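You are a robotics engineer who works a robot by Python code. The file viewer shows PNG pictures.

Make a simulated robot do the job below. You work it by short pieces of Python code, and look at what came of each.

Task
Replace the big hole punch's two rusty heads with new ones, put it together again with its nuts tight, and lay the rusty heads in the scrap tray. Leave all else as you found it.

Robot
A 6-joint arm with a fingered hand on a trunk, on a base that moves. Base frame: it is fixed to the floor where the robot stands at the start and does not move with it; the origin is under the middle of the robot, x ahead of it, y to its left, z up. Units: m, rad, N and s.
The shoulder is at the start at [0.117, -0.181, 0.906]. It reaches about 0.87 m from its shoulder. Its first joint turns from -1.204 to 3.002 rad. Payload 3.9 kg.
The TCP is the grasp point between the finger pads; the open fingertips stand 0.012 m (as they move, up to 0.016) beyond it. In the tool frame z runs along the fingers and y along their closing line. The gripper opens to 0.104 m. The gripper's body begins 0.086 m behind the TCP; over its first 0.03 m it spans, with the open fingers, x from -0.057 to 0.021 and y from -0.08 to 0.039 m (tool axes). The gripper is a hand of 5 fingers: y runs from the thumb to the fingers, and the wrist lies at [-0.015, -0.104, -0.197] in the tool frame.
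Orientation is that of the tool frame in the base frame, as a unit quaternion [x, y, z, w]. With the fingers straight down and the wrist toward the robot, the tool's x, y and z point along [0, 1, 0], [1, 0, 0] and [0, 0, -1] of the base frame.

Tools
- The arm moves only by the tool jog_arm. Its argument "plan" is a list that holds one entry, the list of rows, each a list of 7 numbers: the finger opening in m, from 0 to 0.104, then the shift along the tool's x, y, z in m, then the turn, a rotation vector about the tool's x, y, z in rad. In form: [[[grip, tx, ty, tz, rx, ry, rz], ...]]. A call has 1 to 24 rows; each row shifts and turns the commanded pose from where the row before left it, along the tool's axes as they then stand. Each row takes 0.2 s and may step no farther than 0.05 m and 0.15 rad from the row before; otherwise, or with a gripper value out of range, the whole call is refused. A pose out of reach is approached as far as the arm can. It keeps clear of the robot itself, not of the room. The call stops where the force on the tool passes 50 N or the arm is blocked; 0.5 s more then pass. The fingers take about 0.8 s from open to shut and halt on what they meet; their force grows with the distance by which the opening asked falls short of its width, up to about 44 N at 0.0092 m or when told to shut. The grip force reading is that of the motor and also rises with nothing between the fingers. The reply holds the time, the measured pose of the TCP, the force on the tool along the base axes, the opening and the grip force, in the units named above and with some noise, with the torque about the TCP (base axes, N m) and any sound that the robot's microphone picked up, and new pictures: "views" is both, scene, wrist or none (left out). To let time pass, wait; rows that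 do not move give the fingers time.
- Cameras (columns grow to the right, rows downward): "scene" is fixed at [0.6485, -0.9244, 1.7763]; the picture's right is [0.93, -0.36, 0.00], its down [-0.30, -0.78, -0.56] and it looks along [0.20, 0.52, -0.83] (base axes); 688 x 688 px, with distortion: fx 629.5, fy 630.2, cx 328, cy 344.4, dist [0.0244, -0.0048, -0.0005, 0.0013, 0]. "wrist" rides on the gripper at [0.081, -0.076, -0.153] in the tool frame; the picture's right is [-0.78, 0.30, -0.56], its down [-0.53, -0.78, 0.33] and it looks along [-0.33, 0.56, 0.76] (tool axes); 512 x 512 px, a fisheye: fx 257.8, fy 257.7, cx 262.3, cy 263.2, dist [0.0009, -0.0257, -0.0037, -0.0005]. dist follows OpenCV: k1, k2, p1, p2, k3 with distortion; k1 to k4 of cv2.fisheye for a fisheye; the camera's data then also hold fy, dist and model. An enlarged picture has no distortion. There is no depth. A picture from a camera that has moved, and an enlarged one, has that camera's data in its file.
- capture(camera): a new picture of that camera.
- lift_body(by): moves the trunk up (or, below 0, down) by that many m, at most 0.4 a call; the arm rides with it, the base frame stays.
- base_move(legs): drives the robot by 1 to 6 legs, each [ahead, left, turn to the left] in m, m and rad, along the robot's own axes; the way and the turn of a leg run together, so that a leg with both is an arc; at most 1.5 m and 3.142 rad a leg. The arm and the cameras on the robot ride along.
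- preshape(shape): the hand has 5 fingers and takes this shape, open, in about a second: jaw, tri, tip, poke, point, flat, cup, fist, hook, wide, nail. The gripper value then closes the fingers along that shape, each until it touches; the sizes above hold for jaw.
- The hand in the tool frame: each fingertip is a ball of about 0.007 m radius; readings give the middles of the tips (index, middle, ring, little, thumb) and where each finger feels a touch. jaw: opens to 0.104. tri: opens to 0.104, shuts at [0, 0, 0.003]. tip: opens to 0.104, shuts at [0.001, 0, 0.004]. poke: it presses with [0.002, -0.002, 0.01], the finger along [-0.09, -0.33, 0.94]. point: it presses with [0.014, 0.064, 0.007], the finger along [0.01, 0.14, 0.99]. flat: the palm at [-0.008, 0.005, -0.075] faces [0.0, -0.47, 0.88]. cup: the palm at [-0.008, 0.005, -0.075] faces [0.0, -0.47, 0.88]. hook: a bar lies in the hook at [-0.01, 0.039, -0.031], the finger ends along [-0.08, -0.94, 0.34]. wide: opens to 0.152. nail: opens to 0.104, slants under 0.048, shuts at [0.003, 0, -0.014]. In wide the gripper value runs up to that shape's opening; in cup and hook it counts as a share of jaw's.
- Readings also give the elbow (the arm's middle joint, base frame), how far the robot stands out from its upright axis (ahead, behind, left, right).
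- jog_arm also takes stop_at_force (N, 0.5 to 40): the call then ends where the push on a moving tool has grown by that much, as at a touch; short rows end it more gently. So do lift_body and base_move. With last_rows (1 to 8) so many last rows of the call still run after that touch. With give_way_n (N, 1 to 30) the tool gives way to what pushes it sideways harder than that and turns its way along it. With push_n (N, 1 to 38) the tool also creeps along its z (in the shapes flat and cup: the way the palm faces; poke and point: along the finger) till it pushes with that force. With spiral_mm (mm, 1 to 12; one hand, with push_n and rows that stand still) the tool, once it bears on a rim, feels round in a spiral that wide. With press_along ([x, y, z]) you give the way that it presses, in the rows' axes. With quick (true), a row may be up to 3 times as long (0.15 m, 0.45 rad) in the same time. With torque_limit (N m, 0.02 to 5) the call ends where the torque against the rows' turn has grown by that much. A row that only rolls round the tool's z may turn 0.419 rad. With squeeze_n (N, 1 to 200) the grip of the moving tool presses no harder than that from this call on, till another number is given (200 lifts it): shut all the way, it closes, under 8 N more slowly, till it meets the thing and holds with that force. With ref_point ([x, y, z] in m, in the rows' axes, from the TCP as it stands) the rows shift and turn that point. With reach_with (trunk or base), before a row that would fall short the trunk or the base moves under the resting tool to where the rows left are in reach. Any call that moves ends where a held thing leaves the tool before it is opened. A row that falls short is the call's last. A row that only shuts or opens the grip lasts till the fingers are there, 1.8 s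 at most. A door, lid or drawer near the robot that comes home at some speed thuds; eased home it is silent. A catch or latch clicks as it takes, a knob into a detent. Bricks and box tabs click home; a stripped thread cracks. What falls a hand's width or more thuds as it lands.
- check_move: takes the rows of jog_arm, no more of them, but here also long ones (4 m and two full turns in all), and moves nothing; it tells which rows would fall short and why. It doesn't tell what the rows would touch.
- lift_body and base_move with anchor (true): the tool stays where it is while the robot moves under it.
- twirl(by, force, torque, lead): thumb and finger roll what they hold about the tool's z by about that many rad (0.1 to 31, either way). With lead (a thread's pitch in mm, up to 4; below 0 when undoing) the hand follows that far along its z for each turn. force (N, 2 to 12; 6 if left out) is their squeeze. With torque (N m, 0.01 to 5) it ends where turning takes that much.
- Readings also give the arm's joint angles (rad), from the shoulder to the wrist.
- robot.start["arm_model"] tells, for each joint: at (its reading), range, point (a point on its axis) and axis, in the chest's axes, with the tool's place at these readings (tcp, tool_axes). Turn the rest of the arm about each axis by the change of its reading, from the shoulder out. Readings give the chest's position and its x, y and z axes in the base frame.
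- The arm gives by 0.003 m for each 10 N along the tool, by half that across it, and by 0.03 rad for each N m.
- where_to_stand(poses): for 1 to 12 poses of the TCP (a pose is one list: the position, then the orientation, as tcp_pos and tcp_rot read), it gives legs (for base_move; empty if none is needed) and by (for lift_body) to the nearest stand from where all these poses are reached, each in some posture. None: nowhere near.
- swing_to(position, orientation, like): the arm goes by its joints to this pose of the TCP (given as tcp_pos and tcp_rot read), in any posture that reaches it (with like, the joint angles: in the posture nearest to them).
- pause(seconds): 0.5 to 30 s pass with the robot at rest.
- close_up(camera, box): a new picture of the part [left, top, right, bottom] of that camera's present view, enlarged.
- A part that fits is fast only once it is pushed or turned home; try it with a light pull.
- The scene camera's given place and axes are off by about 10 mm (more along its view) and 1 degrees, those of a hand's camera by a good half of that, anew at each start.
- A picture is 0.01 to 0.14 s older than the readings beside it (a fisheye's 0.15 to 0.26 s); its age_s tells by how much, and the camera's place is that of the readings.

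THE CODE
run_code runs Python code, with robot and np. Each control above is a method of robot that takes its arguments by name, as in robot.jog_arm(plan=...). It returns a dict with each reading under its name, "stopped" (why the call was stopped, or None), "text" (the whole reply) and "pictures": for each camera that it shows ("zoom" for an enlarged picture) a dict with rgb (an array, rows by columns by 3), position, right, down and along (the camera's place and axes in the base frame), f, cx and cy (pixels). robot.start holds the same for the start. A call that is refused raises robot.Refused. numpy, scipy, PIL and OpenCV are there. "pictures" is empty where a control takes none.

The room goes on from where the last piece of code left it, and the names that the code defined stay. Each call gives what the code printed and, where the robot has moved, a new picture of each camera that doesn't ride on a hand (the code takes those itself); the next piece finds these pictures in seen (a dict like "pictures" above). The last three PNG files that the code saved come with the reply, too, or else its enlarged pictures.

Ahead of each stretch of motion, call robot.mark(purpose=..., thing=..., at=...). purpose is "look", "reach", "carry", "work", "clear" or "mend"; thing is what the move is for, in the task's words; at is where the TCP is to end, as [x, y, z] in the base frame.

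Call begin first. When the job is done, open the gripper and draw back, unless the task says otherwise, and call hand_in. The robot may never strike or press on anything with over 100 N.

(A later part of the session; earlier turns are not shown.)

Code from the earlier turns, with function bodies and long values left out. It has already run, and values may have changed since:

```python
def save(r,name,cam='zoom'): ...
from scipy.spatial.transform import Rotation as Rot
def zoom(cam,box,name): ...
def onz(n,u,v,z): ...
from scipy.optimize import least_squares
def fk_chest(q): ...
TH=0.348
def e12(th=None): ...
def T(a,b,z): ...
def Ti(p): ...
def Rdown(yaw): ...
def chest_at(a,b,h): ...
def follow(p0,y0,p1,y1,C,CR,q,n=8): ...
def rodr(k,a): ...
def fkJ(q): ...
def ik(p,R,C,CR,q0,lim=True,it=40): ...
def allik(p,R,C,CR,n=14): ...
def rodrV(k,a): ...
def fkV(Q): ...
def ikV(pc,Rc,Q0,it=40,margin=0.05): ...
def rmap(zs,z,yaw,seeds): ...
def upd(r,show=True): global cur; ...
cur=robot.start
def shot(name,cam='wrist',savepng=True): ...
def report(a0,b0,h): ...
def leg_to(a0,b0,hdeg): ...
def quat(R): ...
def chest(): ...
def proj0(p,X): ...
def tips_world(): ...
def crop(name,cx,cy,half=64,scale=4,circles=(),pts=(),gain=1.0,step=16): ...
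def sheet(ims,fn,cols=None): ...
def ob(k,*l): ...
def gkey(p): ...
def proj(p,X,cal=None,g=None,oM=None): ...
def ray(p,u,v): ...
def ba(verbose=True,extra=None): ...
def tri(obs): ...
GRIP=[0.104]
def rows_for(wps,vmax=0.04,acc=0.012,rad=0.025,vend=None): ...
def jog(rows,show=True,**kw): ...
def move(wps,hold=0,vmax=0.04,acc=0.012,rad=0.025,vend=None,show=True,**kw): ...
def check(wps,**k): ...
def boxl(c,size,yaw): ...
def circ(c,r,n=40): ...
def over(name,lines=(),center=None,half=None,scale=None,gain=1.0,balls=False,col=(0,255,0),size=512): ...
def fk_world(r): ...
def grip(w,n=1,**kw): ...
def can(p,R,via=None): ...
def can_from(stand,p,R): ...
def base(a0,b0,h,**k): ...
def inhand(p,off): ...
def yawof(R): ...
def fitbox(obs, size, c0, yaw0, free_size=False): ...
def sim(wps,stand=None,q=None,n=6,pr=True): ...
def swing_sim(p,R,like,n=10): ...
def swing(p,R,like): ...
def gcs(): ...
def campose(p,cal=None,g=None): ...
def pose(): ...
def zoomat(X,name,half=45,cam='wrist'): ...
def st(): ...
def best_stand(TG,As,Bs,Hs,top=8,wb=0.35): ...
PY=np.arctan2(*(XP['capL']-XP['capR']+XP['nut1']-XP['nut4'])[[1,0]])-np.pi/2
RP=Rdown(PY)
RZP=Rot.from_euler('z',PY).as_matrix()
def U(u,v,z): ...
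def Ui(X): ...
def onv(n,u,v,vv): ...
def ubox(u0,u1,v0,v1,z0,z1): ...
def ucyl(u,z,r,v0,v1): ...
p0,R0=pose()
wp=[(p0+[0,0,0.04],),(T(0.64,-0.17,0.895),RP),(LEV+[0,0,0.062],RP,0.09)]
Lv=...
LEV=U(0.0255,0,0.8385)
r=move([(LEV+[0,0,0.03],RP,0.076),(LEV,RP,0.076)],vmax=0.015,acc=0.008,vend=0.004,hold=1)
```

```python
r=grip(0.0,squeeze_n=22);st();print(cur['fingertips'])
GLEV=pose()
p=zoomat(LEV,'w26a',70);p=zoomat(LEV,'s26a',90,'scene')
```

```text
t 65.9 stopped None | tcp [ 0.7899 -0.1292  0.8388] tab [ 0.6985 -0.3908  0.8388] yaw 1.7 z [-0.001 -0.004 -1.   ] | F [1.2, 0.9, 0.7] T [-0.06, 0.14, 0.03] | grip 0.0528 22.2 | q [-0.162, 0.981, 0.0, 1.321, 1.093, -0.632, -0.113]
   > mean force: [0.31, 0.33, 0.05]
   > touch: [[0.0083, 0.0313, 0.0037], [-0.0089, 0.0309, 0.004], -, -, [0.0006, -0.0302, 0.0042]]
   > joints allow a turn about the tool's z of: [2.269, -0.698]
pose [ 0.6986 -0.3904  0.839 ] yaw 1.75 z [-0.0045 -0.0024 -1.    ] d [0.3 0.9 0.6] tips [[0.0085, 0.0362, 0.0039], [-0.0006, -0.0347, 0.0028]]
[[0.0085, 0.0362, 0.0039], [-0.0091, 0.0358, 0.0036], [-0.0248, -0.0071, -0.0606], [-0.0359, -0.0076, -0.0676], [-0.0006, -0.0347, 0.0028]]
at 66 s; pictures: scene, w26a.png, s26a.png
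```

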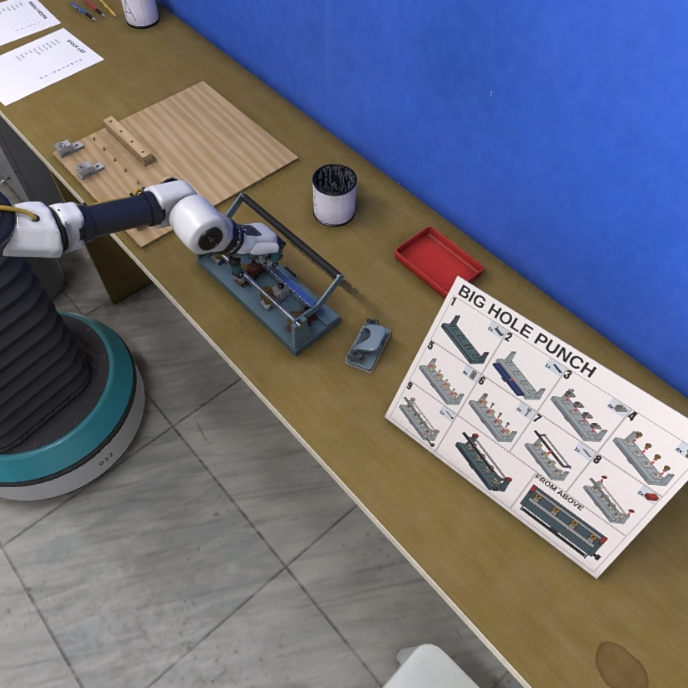

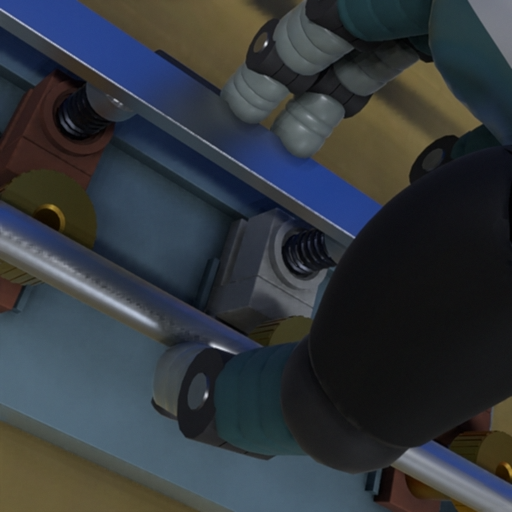

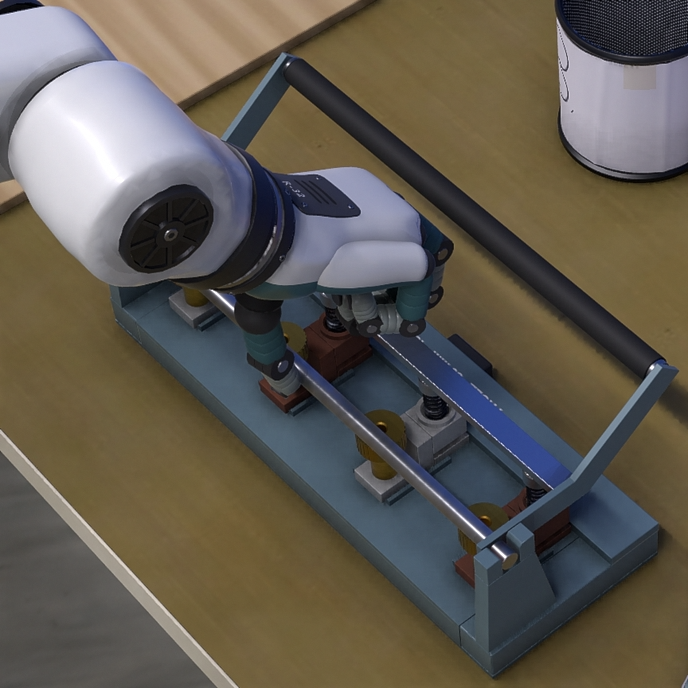

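```python
robot.mark(purpose='carry',thing="the punch's lever",at=[float(x) for x in T(0.845,0.05,0.77)])
r=move([(GLEV[0]+[0,0,0.012],)],vmax=0.004,acc=0.002,vend=0.003,hold=3);st();print(cur['fingertips'])
p=zoomat(LEV+[0,0,0.012],'w27a',70);p=zoomat(LEV,'s27a',90,'scene');p=zoomat(U(0.02,0.14,0.84),'w27b',45)
```

```text
t 67.7 stopped stopped in row 7: the held thing left the tool; the commanded pose is now the measured one | tcp [ 0.7893 -0.129   0.855 ] tab [ 0.698  -0.3904  0.855 ] yaw 1.7 z [ 0.002 -0.004 -1.   ] | F [-0.4, -0.1, 0.9] T [0.0, 0.01, -0.02] | grip 0.0136 21.4 | q [-0.208, 1.031, 0.0, 1.37, 1.105, -0.616, -0.058]
   > mean force: [-5.12, -1.86, 2.45]
   > joints allow a turn about the tool's z of: [2.443, -0.698]
   > stopped in row 7: the held thing left the tool; the commanded pose is now the measured one
pose [ 0.6982 -0.3906  0.8542] yaw 1.78 z [ 0.0005 -0.0041 -1.    ] d [ 0.6 -0.6 -2. ] tips [[0.0078, 0.0099, 0.002], [0.0023, 0.0011, -0.0032]]
[[0.0078, 0.0099, 0.002], [-0.0093, 0.0074, -0.0001], [-0.0251, -0.0042, -0.0643], [-0.0366, -0.0051, -0.07], [0.0023, 0.0011, -0.0032]]
at 68 s; pictures: scene, w27a.png, s27a.png, w27b.png
```

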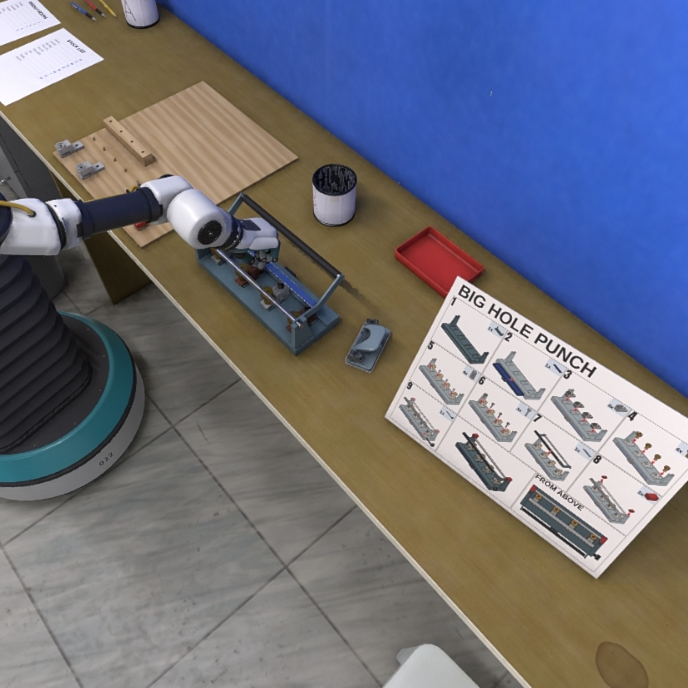

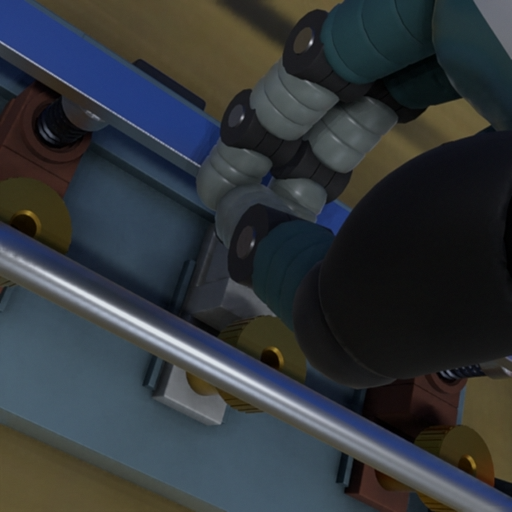

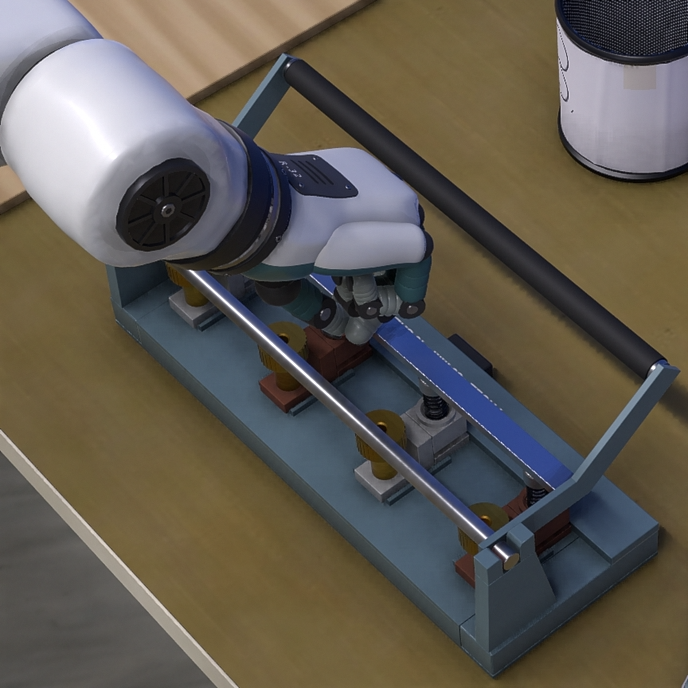

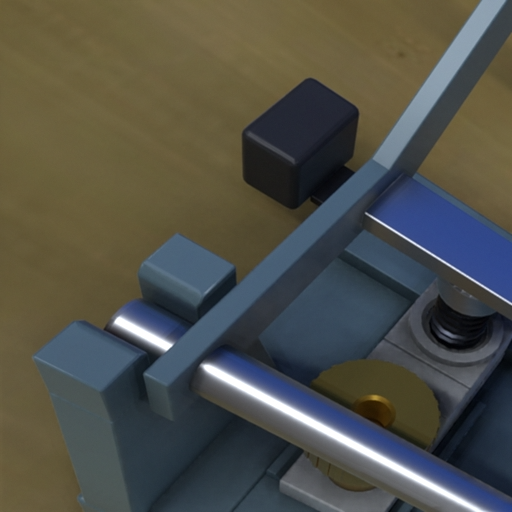

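```python
LEV=U(0.0255,0,0.8325)
robot.mark(purpose='mend',thing="the punch's lever",at=[float(x) for x in LEV])
p0,R0=pose()
r=grip(0.078)
r=move([(LEV,RP,0.078)],vmax=0.008,acc=0.006,vend=0.004,hold=1);st();print(cur['fingertips'])
p=zoomat(LEV,'w28a',70);p=zoomat(LEV,'s28a',40,'scene')
sheet([over('w28a',Lv,balls=True,scale=1),over('s28a',Lv,balls=True,half=256,scale=1)],'a.png',2)
```

```text
t 69.1 stopped None | tcp [ 0.7897 -0.1309  0.8541] tab [ 0.6977 -0.3924  0.8541] yaw 1.7 z [-0.001 -0.004 -1.   ] | F [-0.4, 0.4, -0.3] T [0.01, 0.0, -0.01] | grip 0.0805 0.1 | q [-0.208, 1.03, 0.0, 1.368, 1.107, -0.616, -0.059]
   > mean force: [0.05, -0.04, -0.09]
   > joints allow a turn about the tool's z of: [2.443, -0.698]
t 70.5 stopped None | tcp [ 0.7923 -0.1291  0.8315] tab [ 0.7008 -0.3916  0.8315] yaw 2.3 z [-0.003 -0.001 -1.   ] | F [-0.2, -0.7, 0.0] T [-0.05, 0.0, -0.05] | grip 0.0809 0.0 | q [-0.131, 0.958, 0.0, 1.283, 1.117, -0.639, -0.178]
   > joints allow a turn about the tool's z of: [2.269, -0.698]
pose [ 0.7004 -0.3916  0.8315] yaw 2.36 z [-0.0019  0.0006 -1.    ] d [ 0.2 -0.9  0.5] tips [[0.0089, 0.0461, 0.0037], [-0.0005, -0.0474, 0.003]]
[[0.0089, 0.0461, 0.0037], [-0.009, 0.0463, 0.0043], [-0.0251, -0.0069, -0.0545], [-0.0357, -0.0082, -0.0617], [-0.0005, -0.0474, 0.003]]
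at 70 s; pictures: scene, w28a.png, s28a.png, a.png
```

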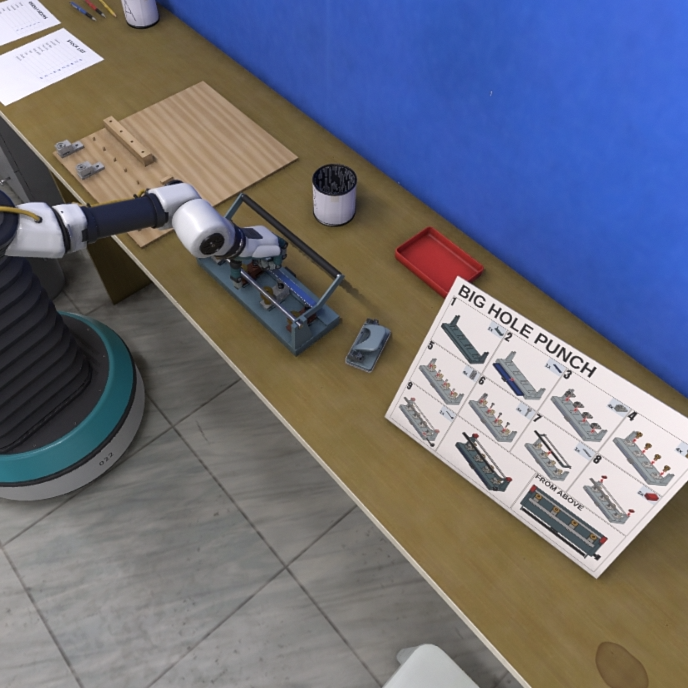

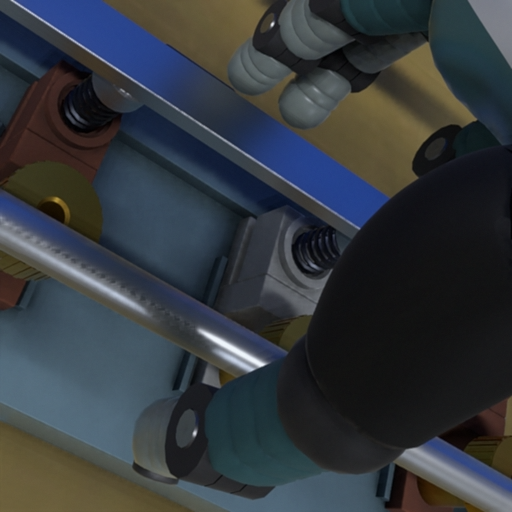

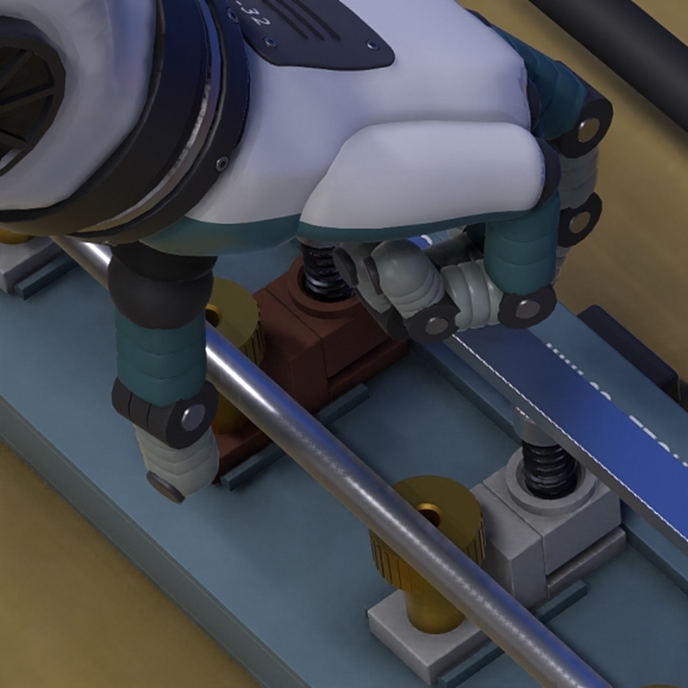

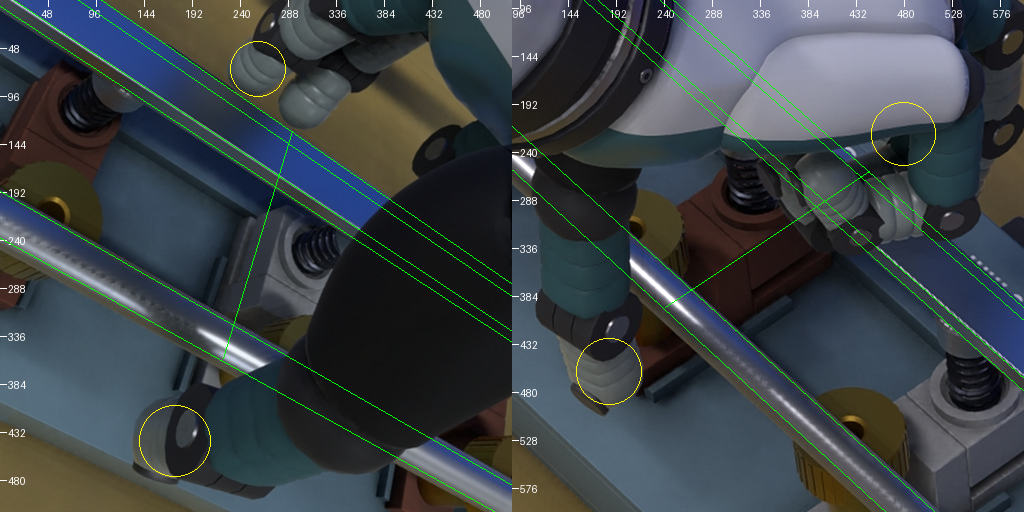

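```python
r=grip(0.0,squeeze_n=22);st();print(cur['fingertips'])
GLEV=pose()
p=zoomat(LEV,'w29a',70);p=zoomat(LEV,'s29a',90,'scene');p=zoomat(U(0.02,0.14,0.84),'w29b',45)
```

```text
t 72.4 stopped None | tcp [ 0.79   -0.1307  0.8287] tab [ 0.6981 -0.3923  0.8287] yaw 2.2 z [-0.008 -0.004 -1.   ] | F [-2.5, 0.1, 0.7] T [-0.09, 0.15, -0.04] | grip 0.0495 21.6 | q [-0.129, 0.955, 0.0, 1.279, 1.115, -0.642, -0.18]
   > mean force: [0.2, -0.04, -0.16]
   > touch: [[0.0098, 0.0319, -0.0026], [-0.0092, 0.0317, -0.0022], -, -, [0.0001, -0.0297, -0.0025]]
   > joints allow a turn about the tool's z of: [2.269, -0.698]
pose [ 0.6987 -0.3923  0.8295] yaw 2.27 z [-0.0072 -0.0004 -1.    ] d [-1.7  1.7  0.5] tips [[0.0086, 0.0328, 0.0034], [-0.0005, -0.0322, 0.0028]]
[[0.0086, 0.0328, 0.0034], [-0.0094, 0.0314, 0.0043], [-0.0252, -0.0068, -0.059], [-0.0356, -0.0062, -0.0658], [-0.0005, -0.0322, 0.0028]]
at 72 s; pictures: scene, w29a.png, s29a.png, w29b.png
```

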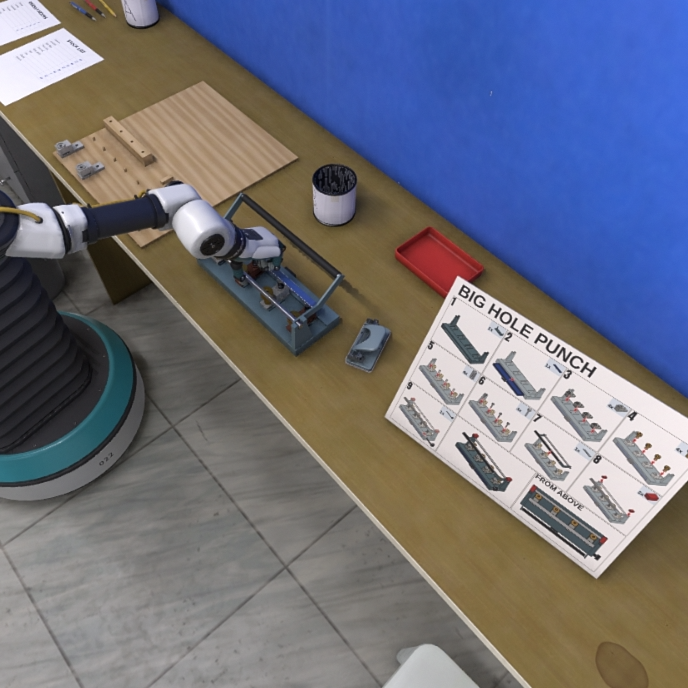

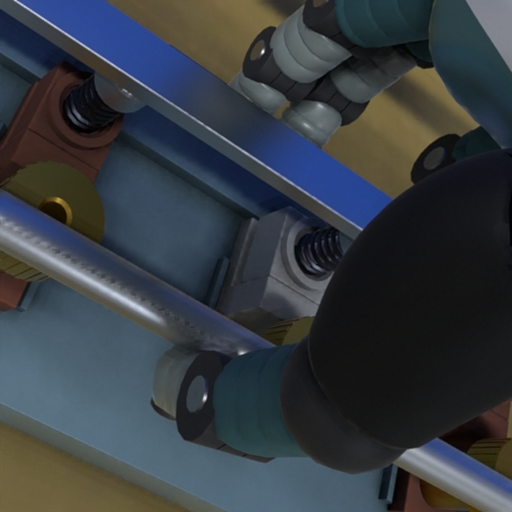

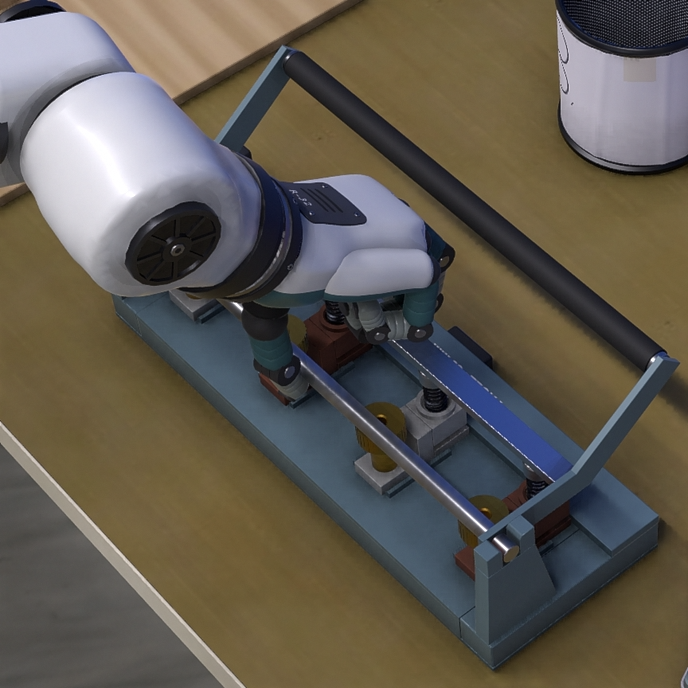

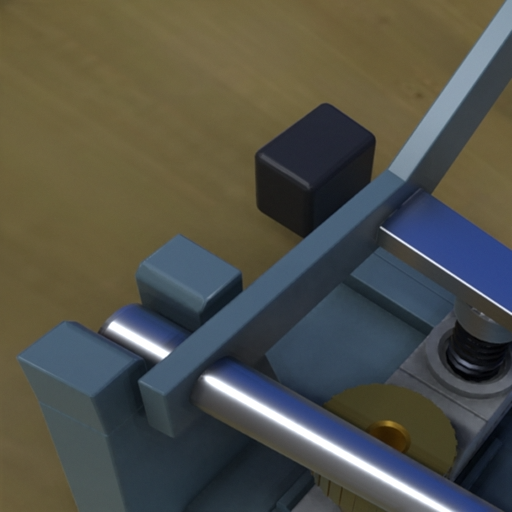

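```python
robot.mark(purpose='carry',thing="the punch's lever",at=[float(x) for x in T(0.845,0.05,0.77)])
r=move([(GLEV[0]+[0,0,0.012],)],vmax=0.004,acc=0.002,vend=0.003,hold=4);st();print(cur['fingertips'])
p=zoomat(LEV+[0,0,0.012],'w30a',70);p=zoomat(LEV,'s30a',90,'scene');p=zoomat(U(0.02,0.14,0.84),'w30b',45)
```

```text
t 74.1 stopped None | tcp [ 0.7929 -0.1306  0.8428] tab [ 0.7008 -0.3932  0.8428] yaw 1.8 z [-0.002 -0.003 -1.   ] | F [-1.8, -0.6, -6.0] T [0.01, 0.14, -0.23] | grip 0.0425 22.1 | q [-0.166, 0.995, 0.0, 1.326, 1.108, -0.634, -0.113]
   > mean force: [-1.57, 0.21, -6.11]
   > touch: [[0.01, 0.0335, -0.0119], [-0.0097, 0.0335, -0.0096], -, -, [0.0003, -0.0285, -0.0032]]
   > joints allow a turn about the tool's z of: [2.269, -0.698]
pose [ 0.7006 -0.3926  0.8431] yaw 1.85 z [-0.0044 -0.0024 -1.    ] d [0.9 0.6 1.4] tips [[0.0091, 0.0308, 0.0031], [0.0015, -0.0305, 0.0024]]
[[0.0091, 0.0308, 0.0031], [-0.0087, 0.0249, 0.0033], [-0.0252, -0.0049, -0.065], [-0.0371, -0.0056, -0.0694], [0.0015, -0.0305, 0.0024]]
at 74 s; pictures: scene, w30a.png, s30a.png, w30b.png
```

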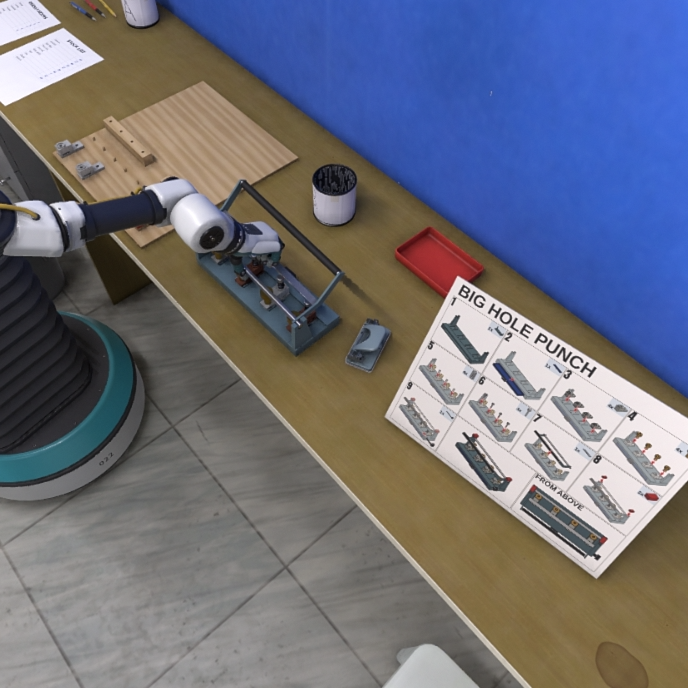

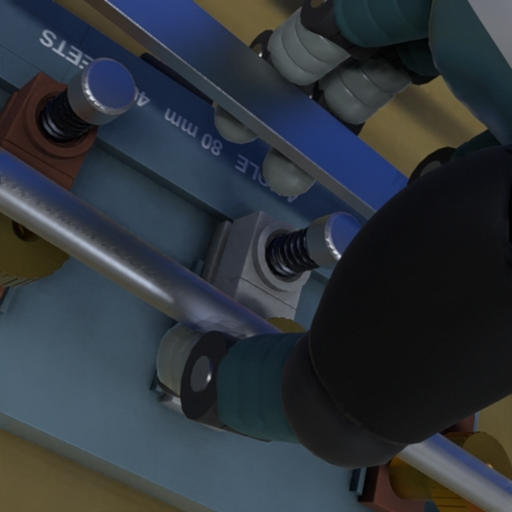

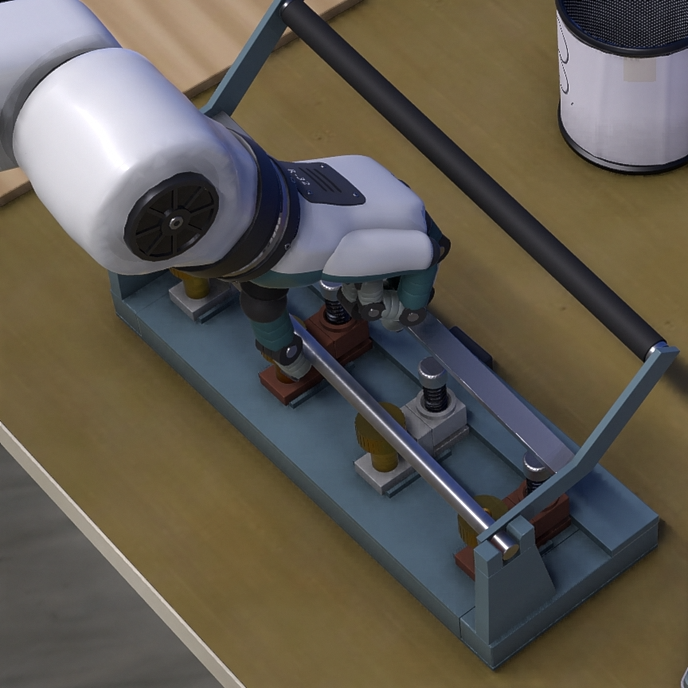

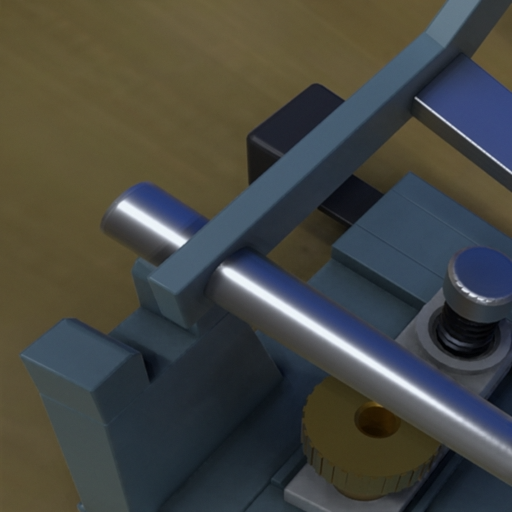

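```python
p0,R0=pose()
r=move([(p0+T(-0.0035,0,0.001),),(p0+T(-0.0035,0,0.014),)],vmax=0.003,acc=0.002,vend=0.003,rad=0.002,hold=4);st();print(cur['fingertips'])
p=zoomat(LEV+[0,0,0.025],'w31a',70);p=zoomat(LEV+[0,0,0.02],'s31a',95,'scene');p=zoomat(U(0.02,0.14,0.85),'w31b',50)
```

```text
t 76.2 stopped None | tcp [ 0.7893 -0.1323  0.8595] tab [ 0.6969 -0.3935  0.8595] yaw 2.1 z [-0.002 -0.006 -1.   ] | F [-1.6, 2.7, -5.6] T [-0.01, 0.12, -0.08] | grip 0.0425 22.1 | q [-0.236, 1.061, 0.0, 1.389, 1.129, -0.606, -0.045]
   > mean force: [-1.15, 2.31, -6.01]
   > touch: [[0.0106, 0.0335, -0.0109], [-0.0084, 0.0335, -0.0095], -, -, [-0.0014, -0.0276, -0.0034]]
   > joints allow a turn about the tool's z of: [2.443, -0.873]
pose [ 0.6965 -0.3937  0.8591] yaw 2.05 z [-0.0056 -0.0045 -1.    ] d [ 0.6 -1.2 -0.5] tips [[0.0091, 0.0308, 0.0031], [-0.0011, -0.0296, 0.0018]]
[[0.0091, 0.0308, 0.0031], [-0.0087, 0.0249, 0.0033], [-0.0252, -0.0049, -0.065], [-0.0371, -0.0056, -0.0694], [-0.0011, -0.0296, 0.0018]]
at 76 s; pictures: scene, w31a.png, s31a.png, w31b.png
```

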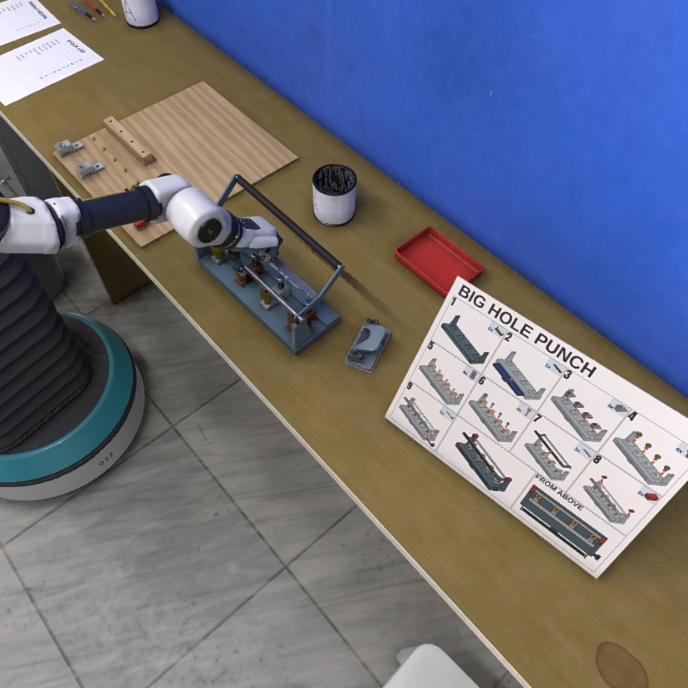

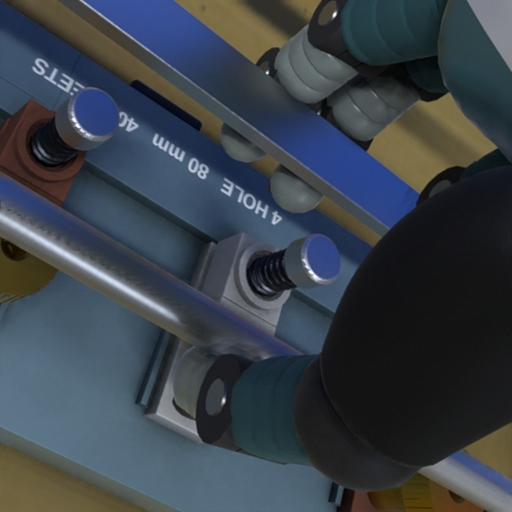

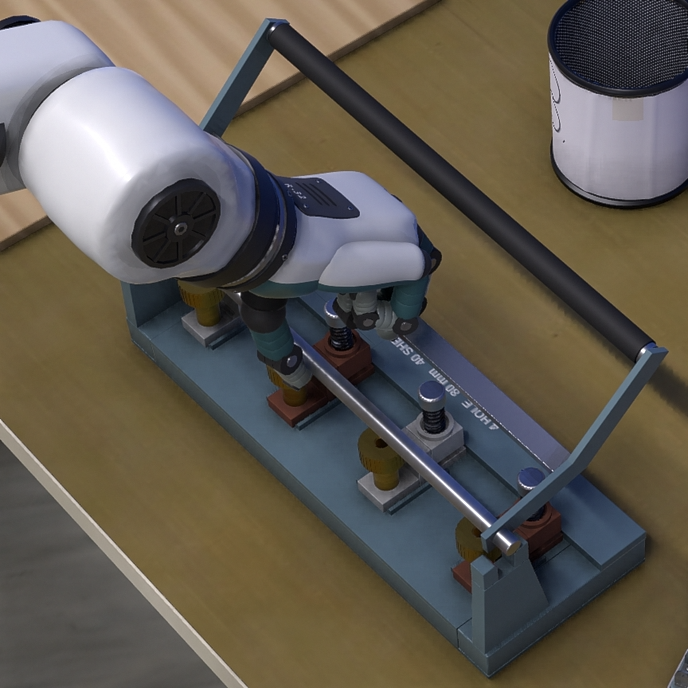

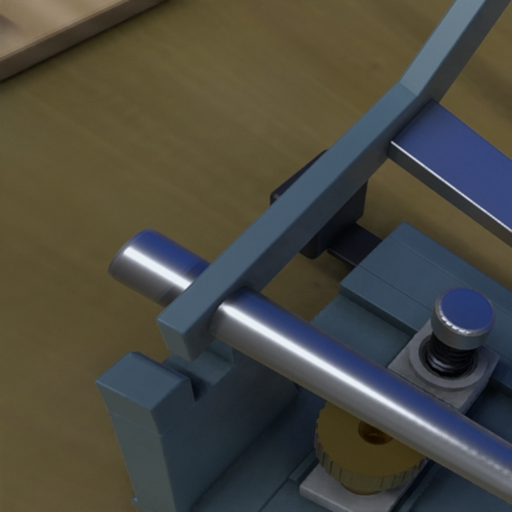

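```python
p0,R0=pose()
r=move([(p0+T(0,0.0015,0.003),),(p0+T(0.0,0.0015,0.018),)],vmax=0.006,acc=0.003,vend=0.003,rad=0.002,hold=4);st();print(cur['fingertips'])
p=zoomat(U(0.05,-0.14,0.87),'s32b',45,'scene');p=zoomat(LEV+[0,0,0.03],'s32a',110,'scene');p=zoomat(U(0.05,0.14,0.89),'w32b',75)
```

```text
t 78.1 stopped None | tcp [ 0.7879 -0.1307  0.8754] tab [ 0.6961 -0.3916  0.8754] yaw 2.2 z [-0.001 -0.004 -1.   ] | F [0.9, 0.4, -5.8] T [0.0, 0.09, 0.06] | grip 0.0425 21.6 | q [-0.3, 1.133, 0.0, 1.45, 1.136, -0.578, 0.038]
   > mean force: [-0.26, 0.14, -5.67]
   > touch: [[0.0097, 0.0341, -0.011], [-0.0089, 0.0345, -0.0101], -, -, [-0.0004, -0.026, -0.0043]]
   > joints allow a turn about the tool's z of: [2.443, -0.873]
pose [ 0.6962 -0.3918  0.876 ] yaw 2.11 z [-0.0032 -0.0061 -1.    ] d [-1.6  0.4  0.8] tips [[0.0091, 0.0308, 0.0031], [-0.0003, -0.0297, 0.0027]]
[[0.0091, 0.0308, 0.0031], [-0.0087, 0.0249, 0.0033], [-0.0252, -0.0049, -0.065], [-0.0371, -0.0056, -0.0694], [-0.0003, -0.0297, 0.0027]]
at 78 s; pictures: scene, s32b.png, s32a.png, w32b.png
```

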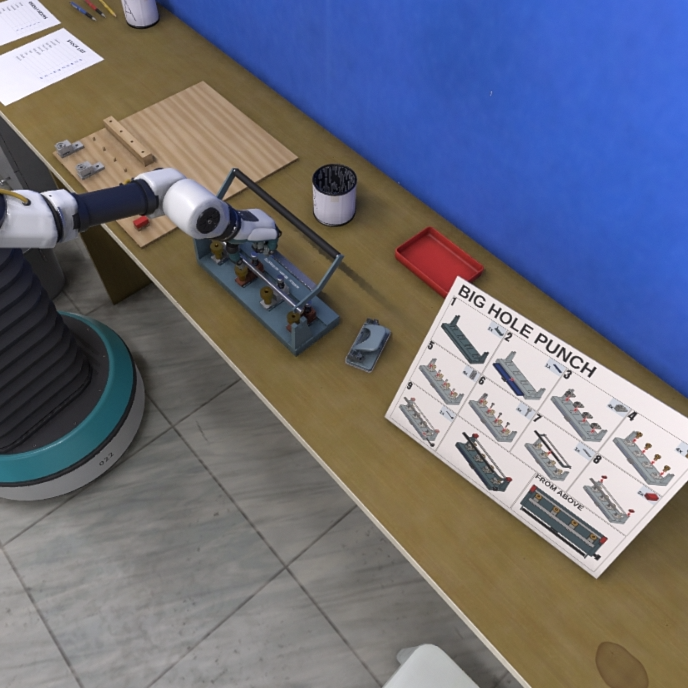

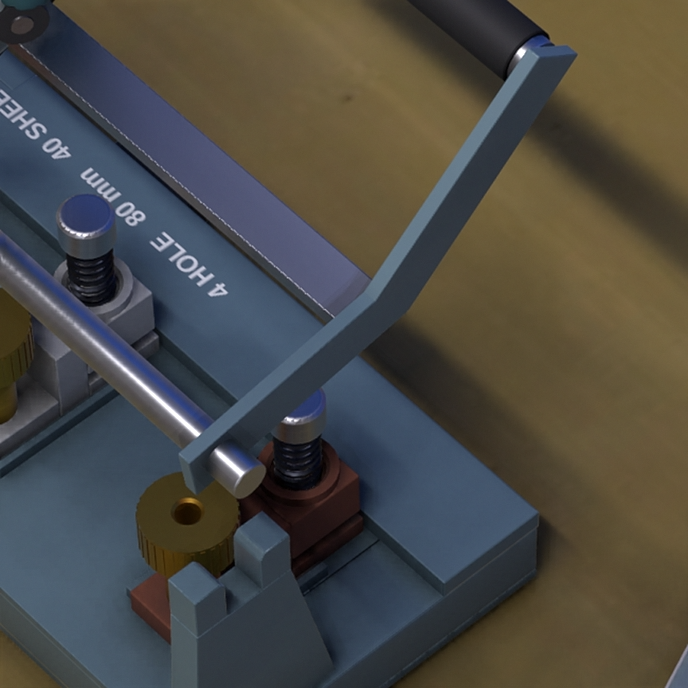

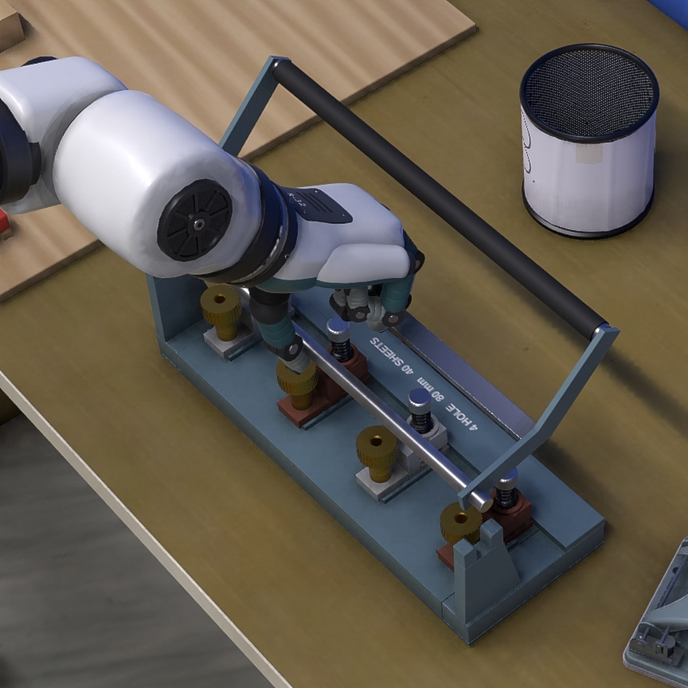

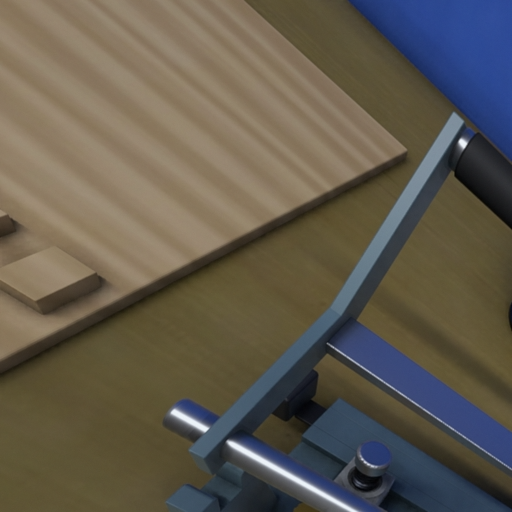

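```python
LM={'rodL':(0,0.158,0.836),'rodR':(0,-0.158,0.836),'barLn':(0.042,0.141,0.837),'barRn':(0.042,-0.141,0.837),'hRfar':(0.1199,-0.1465,0.8683),'hRnear':(0.110,-0.1465,0.8785),'hLnear':(0.110,0.1465,0.8785),'hLnearI':(0.110,0.1415,0.8785),'rearR':(-0.010,-0.1465,0.843),'rearL':(-0.010,0.1465,0.844),'elbR':(0.052,-0.1465,0.840)}
LC=np.array([0.025,0,0.836])
def fitlever(obs,c0,pr=True):
    def f(x):
        R=RZP@Rot.from_rotvec(x[3:]).as_matrix()
        return np.concatenate([proj(n,x[:3]+R@(np.array(LM[k])-LC))[0]-[u,v] for n,u,v,k in obs])
    s=least_squares(f,np.r_[c0,0,0,0],x_scale=1e-3);x=s.x;R=RZP@Rot.from_rotvec(x[3:]).as_matrix()
    if pr: print('centre',Ui(x[:3]),'roll,pitch,yaw',np.degrees(x[3:]).round(2),'res',s.fun.round(1),'\nrodL',Ui(x[:3]+R@(np.array(LM['rodL'])-LC)),'rodR',Ui(x[:3]+R@(np.array(LM['rodR'])-LC)))
    return x[:3],R
c,RL=fitlever([('s32b',249,479,'rodR'),('s32b',577,54,'hRfar'),('s32b',541,55,'hRnear'),('s32b',188,461,'rearR'),('s32b',377,301,'elbR'),('s32a',269,58,'hLnear'),('w32b',176,412,'rodL'),('w32b',327,343,'barLn'),('w32b',464,121,'hLnearI')],pose()[0])
print('tcp',Ui(pose()[0]))
for uv in [(590,237),(523,190),(655,195),(545,222)]: print('cup foot',Ti(onz('s32a',*uv,0.751)))
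for uv in [(478,28),(250,165),(100,247)]: print('board edge',Ti(onz('s32a',*uv,0.751)))
print('board fr',Ti(onz('w32b',406,153,0.758)),Ti(onz('w32b',0,364,0.758)))
print('punch front',Ti(U(0.096,0.16,0.75)),Ti(U(0.096,-0.16,0.75)),'blocks',Ti(onz('w32b',54,247,0.768)),Ti(onz('w32b',100,277,0.768)))
```

```text
centre [0.025  0.0002 0.8854] roll,pitch,yaw [ 2.87 -9.71  1.54] res [ 5.4  1.8 -3.2 -3.5 -0.6 -1.4 -2.7  4.1  1.3 -2.3  1.   0.3 -6.4 -5.6  1.2  0.9  5.3  7.2] 
rodL [-0.0045  0.1574  0.8886] rodR [ 0.0053 -0.1581  0.8736]
tcp [0.0222 0.001  0.876 ]
cup foot [ 0.9424 -0.3423  0.751 ]
cup foot [ 0.936  -0.2756  0.751 ]
cup foot [ 1.005  -0.3415  0.751 ]
cup foot [ 0.9276 -0.3103  0.751 ]
board edge [ 1.0207 -0.1192  0.751 ]
board edge [ 0.8008 -0.1261  0.751 ]
board edge [ 0.6728 -0.1237  0.751 ]
board fr [ 1.0141 -0.1219  0.758 ] [ 0.6907 -0.1246  0.758 ]
punch front [ 0.7642 -0.2303  0.75  ] [ 0.7758 -0.5501  0.75  ] blocks [ 0.7487 -0.0974  0.768 ] [ 0.7489 -0.1171  0.768 ]
at 78 s; pictures: none, as the robot has not moved
```

```python
LEVP=T(0.815,-0.165,0.761);RLV=Rdown(TH-np.radians(1.4))
robot.mark(purpose='carry',thing="the punch's lever",at=[float(x) for x in LEVP])
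wp=[(T(0.815,-0.165,0.878),RLV),(LEVP+[0,0,0.035],RLV)]
sim(wp+[(LEVP,RLV)])
r=move(wp,vmax=0.025,acc=0.005,rad=0.035,hold=2);st();print(cur['fingertips'])
p=zoomat(T(0.83,-0.30,0.80),'s33b',60,'scene');p=zoomat(T(0.83,-0.19,0.80),'s33a',110,'scene');p=zoomat(T(0.83,-0.03,0.80),'w33b',75)
```

```text
[ 0.815 -0.165  0.878] [ 0.28  0.39  1.44  0.28 -1.09  0.16] minsv 0.053 body 0.51
[ 0.815 -0.165  0.796] [ 0.31  0.33  1.16  0.25 -0.84  0.09] minsv 0.080 body 0.45
[ 0.815 -0.165  0.761] [ 0.35  0.3   0.99  0.26 -0.72  0.05] minsv 0.069 body 0.44
t 83.0 stopped None | tcp [0.8222 0.1235 0.7987] tab [ 0.815  -0.1643  0.7987] yaw -1.4 z [ 0.001  0.002 -1.   ] | F [-0.5, 0.4, -6.4] T [0.0, 0.12, 0.0] | grip 0.0426 21.8 | q [0.298, 0.332, 0.0, 1.183, 0.253, -0.853, 0.101]
   > mean force: [-0.12, -0.1, -6.23]
   > touch: [[0.0104, 0.0337, -0.0111], [-0.0094, 0.0339, -0.0097], -, -, [-0.0001, -0.0271, -0.0039]]
   > joints allow a turn about the tool's z of: [1.571, -0.873]
pose [ 0.8153 -0.1647  0.7983] yaw -1.45 z [ 0.0017 -0.0012 -1.    ] d [-0.6 -0.3 -1.5] tips [[0.0091, 0.0308, 0.0031], [-0.0003, -0.0297, 0.0027]]
[[0.0091, 0.0308, 0.0031], [-0.0095, 0.0267, 0.0035], [-0.0252, -0.0049, -0.065], [-0.0371, -0.0056, -0.0694], [-0.0003, -0.0297, 0.0027]]
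at 83 s; pictures: scene, s33b.png, s33a.png, w33b.png
```

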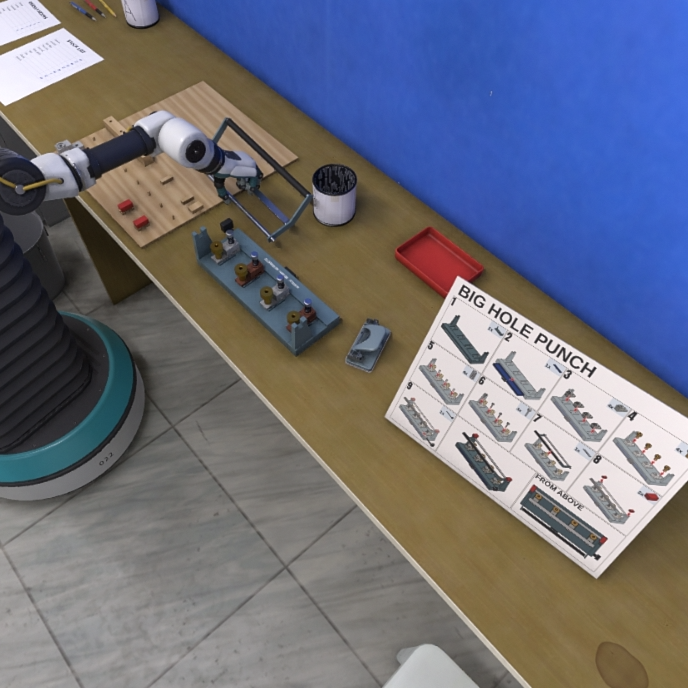

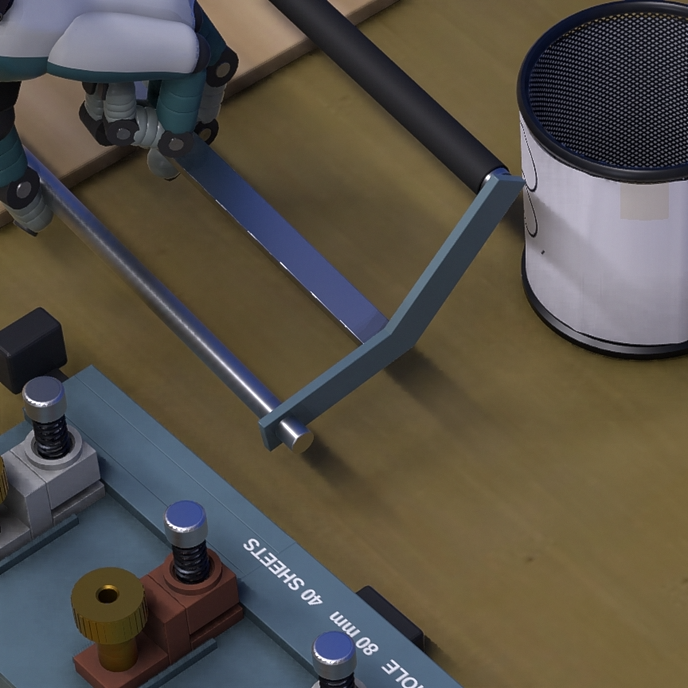

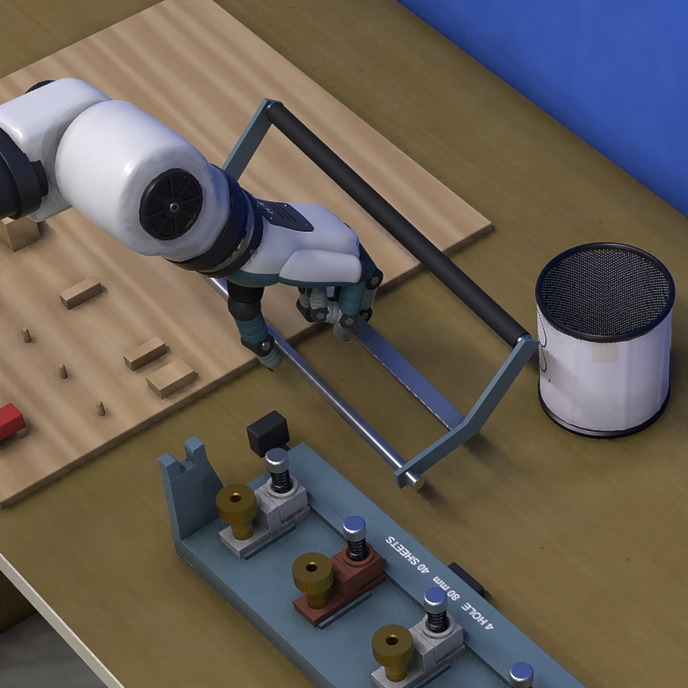

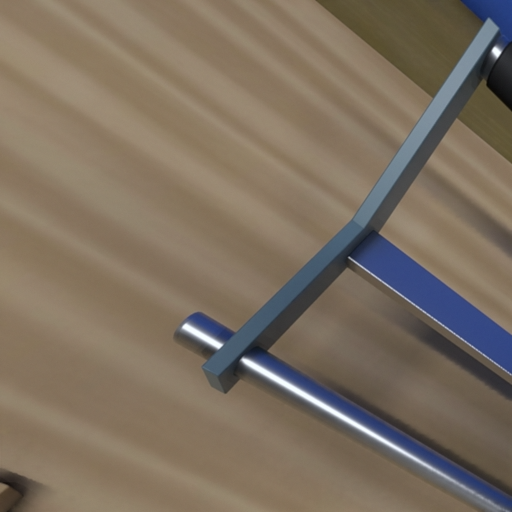

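```python
c,RL=fitlever([('s33b',301,439,'rodR'),('s33b',525,181,'hRfar'),('s33b',499,180,'hRnear'),('s33b',264,425,'rearR'),('s33a',264,102,'hLnear'),('w33b',187,325,'rodL'),('w33b',347,259,'barLn'),('w33b',499,26,'hLnearI')],pose()[0])
for k in ('rearR','hRfar','rearL'): print(k,Ti(c+RL@(np.array(LM[k])-LC)))
p0,R0=pose()
r=move([(p0+[0,0,-0.026],),(p0+[0,0,-0.040],)],vmax=0.005,acc=0.005,vend=0.002,stop_at_force=5);st();print(cur['fingertips'])
p=zoomat(T(0.83,-0.25,0.77),'s34b',70,'scene');p=zoomat(T(0.83,-0.14,0.77),'w34a',75)
```

```text
centre [0.1526 0.2227 0.8077] roll,pitch,yaw [  4.37 -11.31  -2.32] res [ 4.9  2.6 -1.9 -3.9 -0.1 -3.6 -2.1  3.5 -0.3 -5.3 -5.  -3.2  1.8 -0.7  2.8  7.3] 
rodL [0.1332 0.3813 0.8154] rodR [0.1229 0.0665 0.7903]
rearR [ 0.7833 -0.3117  0.7961]
hRfar [ 0.9058 -0.3152  0.846 ]
rearL [ 0.782  -0.0197  0.8204]
t 85.4 stopped stopped in row 9: the force on the tool changed by as much as was asked; the commanded pose now lies on the row's line, as far along as the tool got | tcp [0.8228 0.1239 0.7613] tab [ 0.8157 -0.1641  0.7613] yaw -1.4 z [ 0.001  0.002 -1.   ] | F [0.2, 0.6, -5.6] T [-0.07, 0.11, 0.0] | grip 0.0426 22.0 | q [0.342, 0.302, 0.0, 1.012, 0.251, -0.728, 0.058]
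   > touch: [[0.0101, 0.0343, -0.0114], [-0.0088, 0.0334, -0.01], -, -, [-0.0003, -0.0283, -0.0033]]
   > joints allow a turn about the tool's z of: [1.222, -0.698]
   > stopped in row 9: the force on the tool changed by as much as was asked; the commanded pose now lies on the row's line, as far along as the tool got
pose [ 0.8158 -0.1644  0.7614] yaw -1.55 z [-0.0007  0.0009 -1.    ] d [-0.7 -0.2 -0.3] tips [[0.0091, 0.0308, 0.0031], [-0.0002, -0.0294, 0.0022]]
[[0.0091, 0.0308, 0.0031], [-0.0082, 0.0248, 0.0036], [-0.0252, -0.0049, -0.065], [-0.0371, -0.0056, -0.0694], [-0.0002, -0.0294, 0.0022]]
at 85 s; pictures: scene, s34b.png, w34a.png
```

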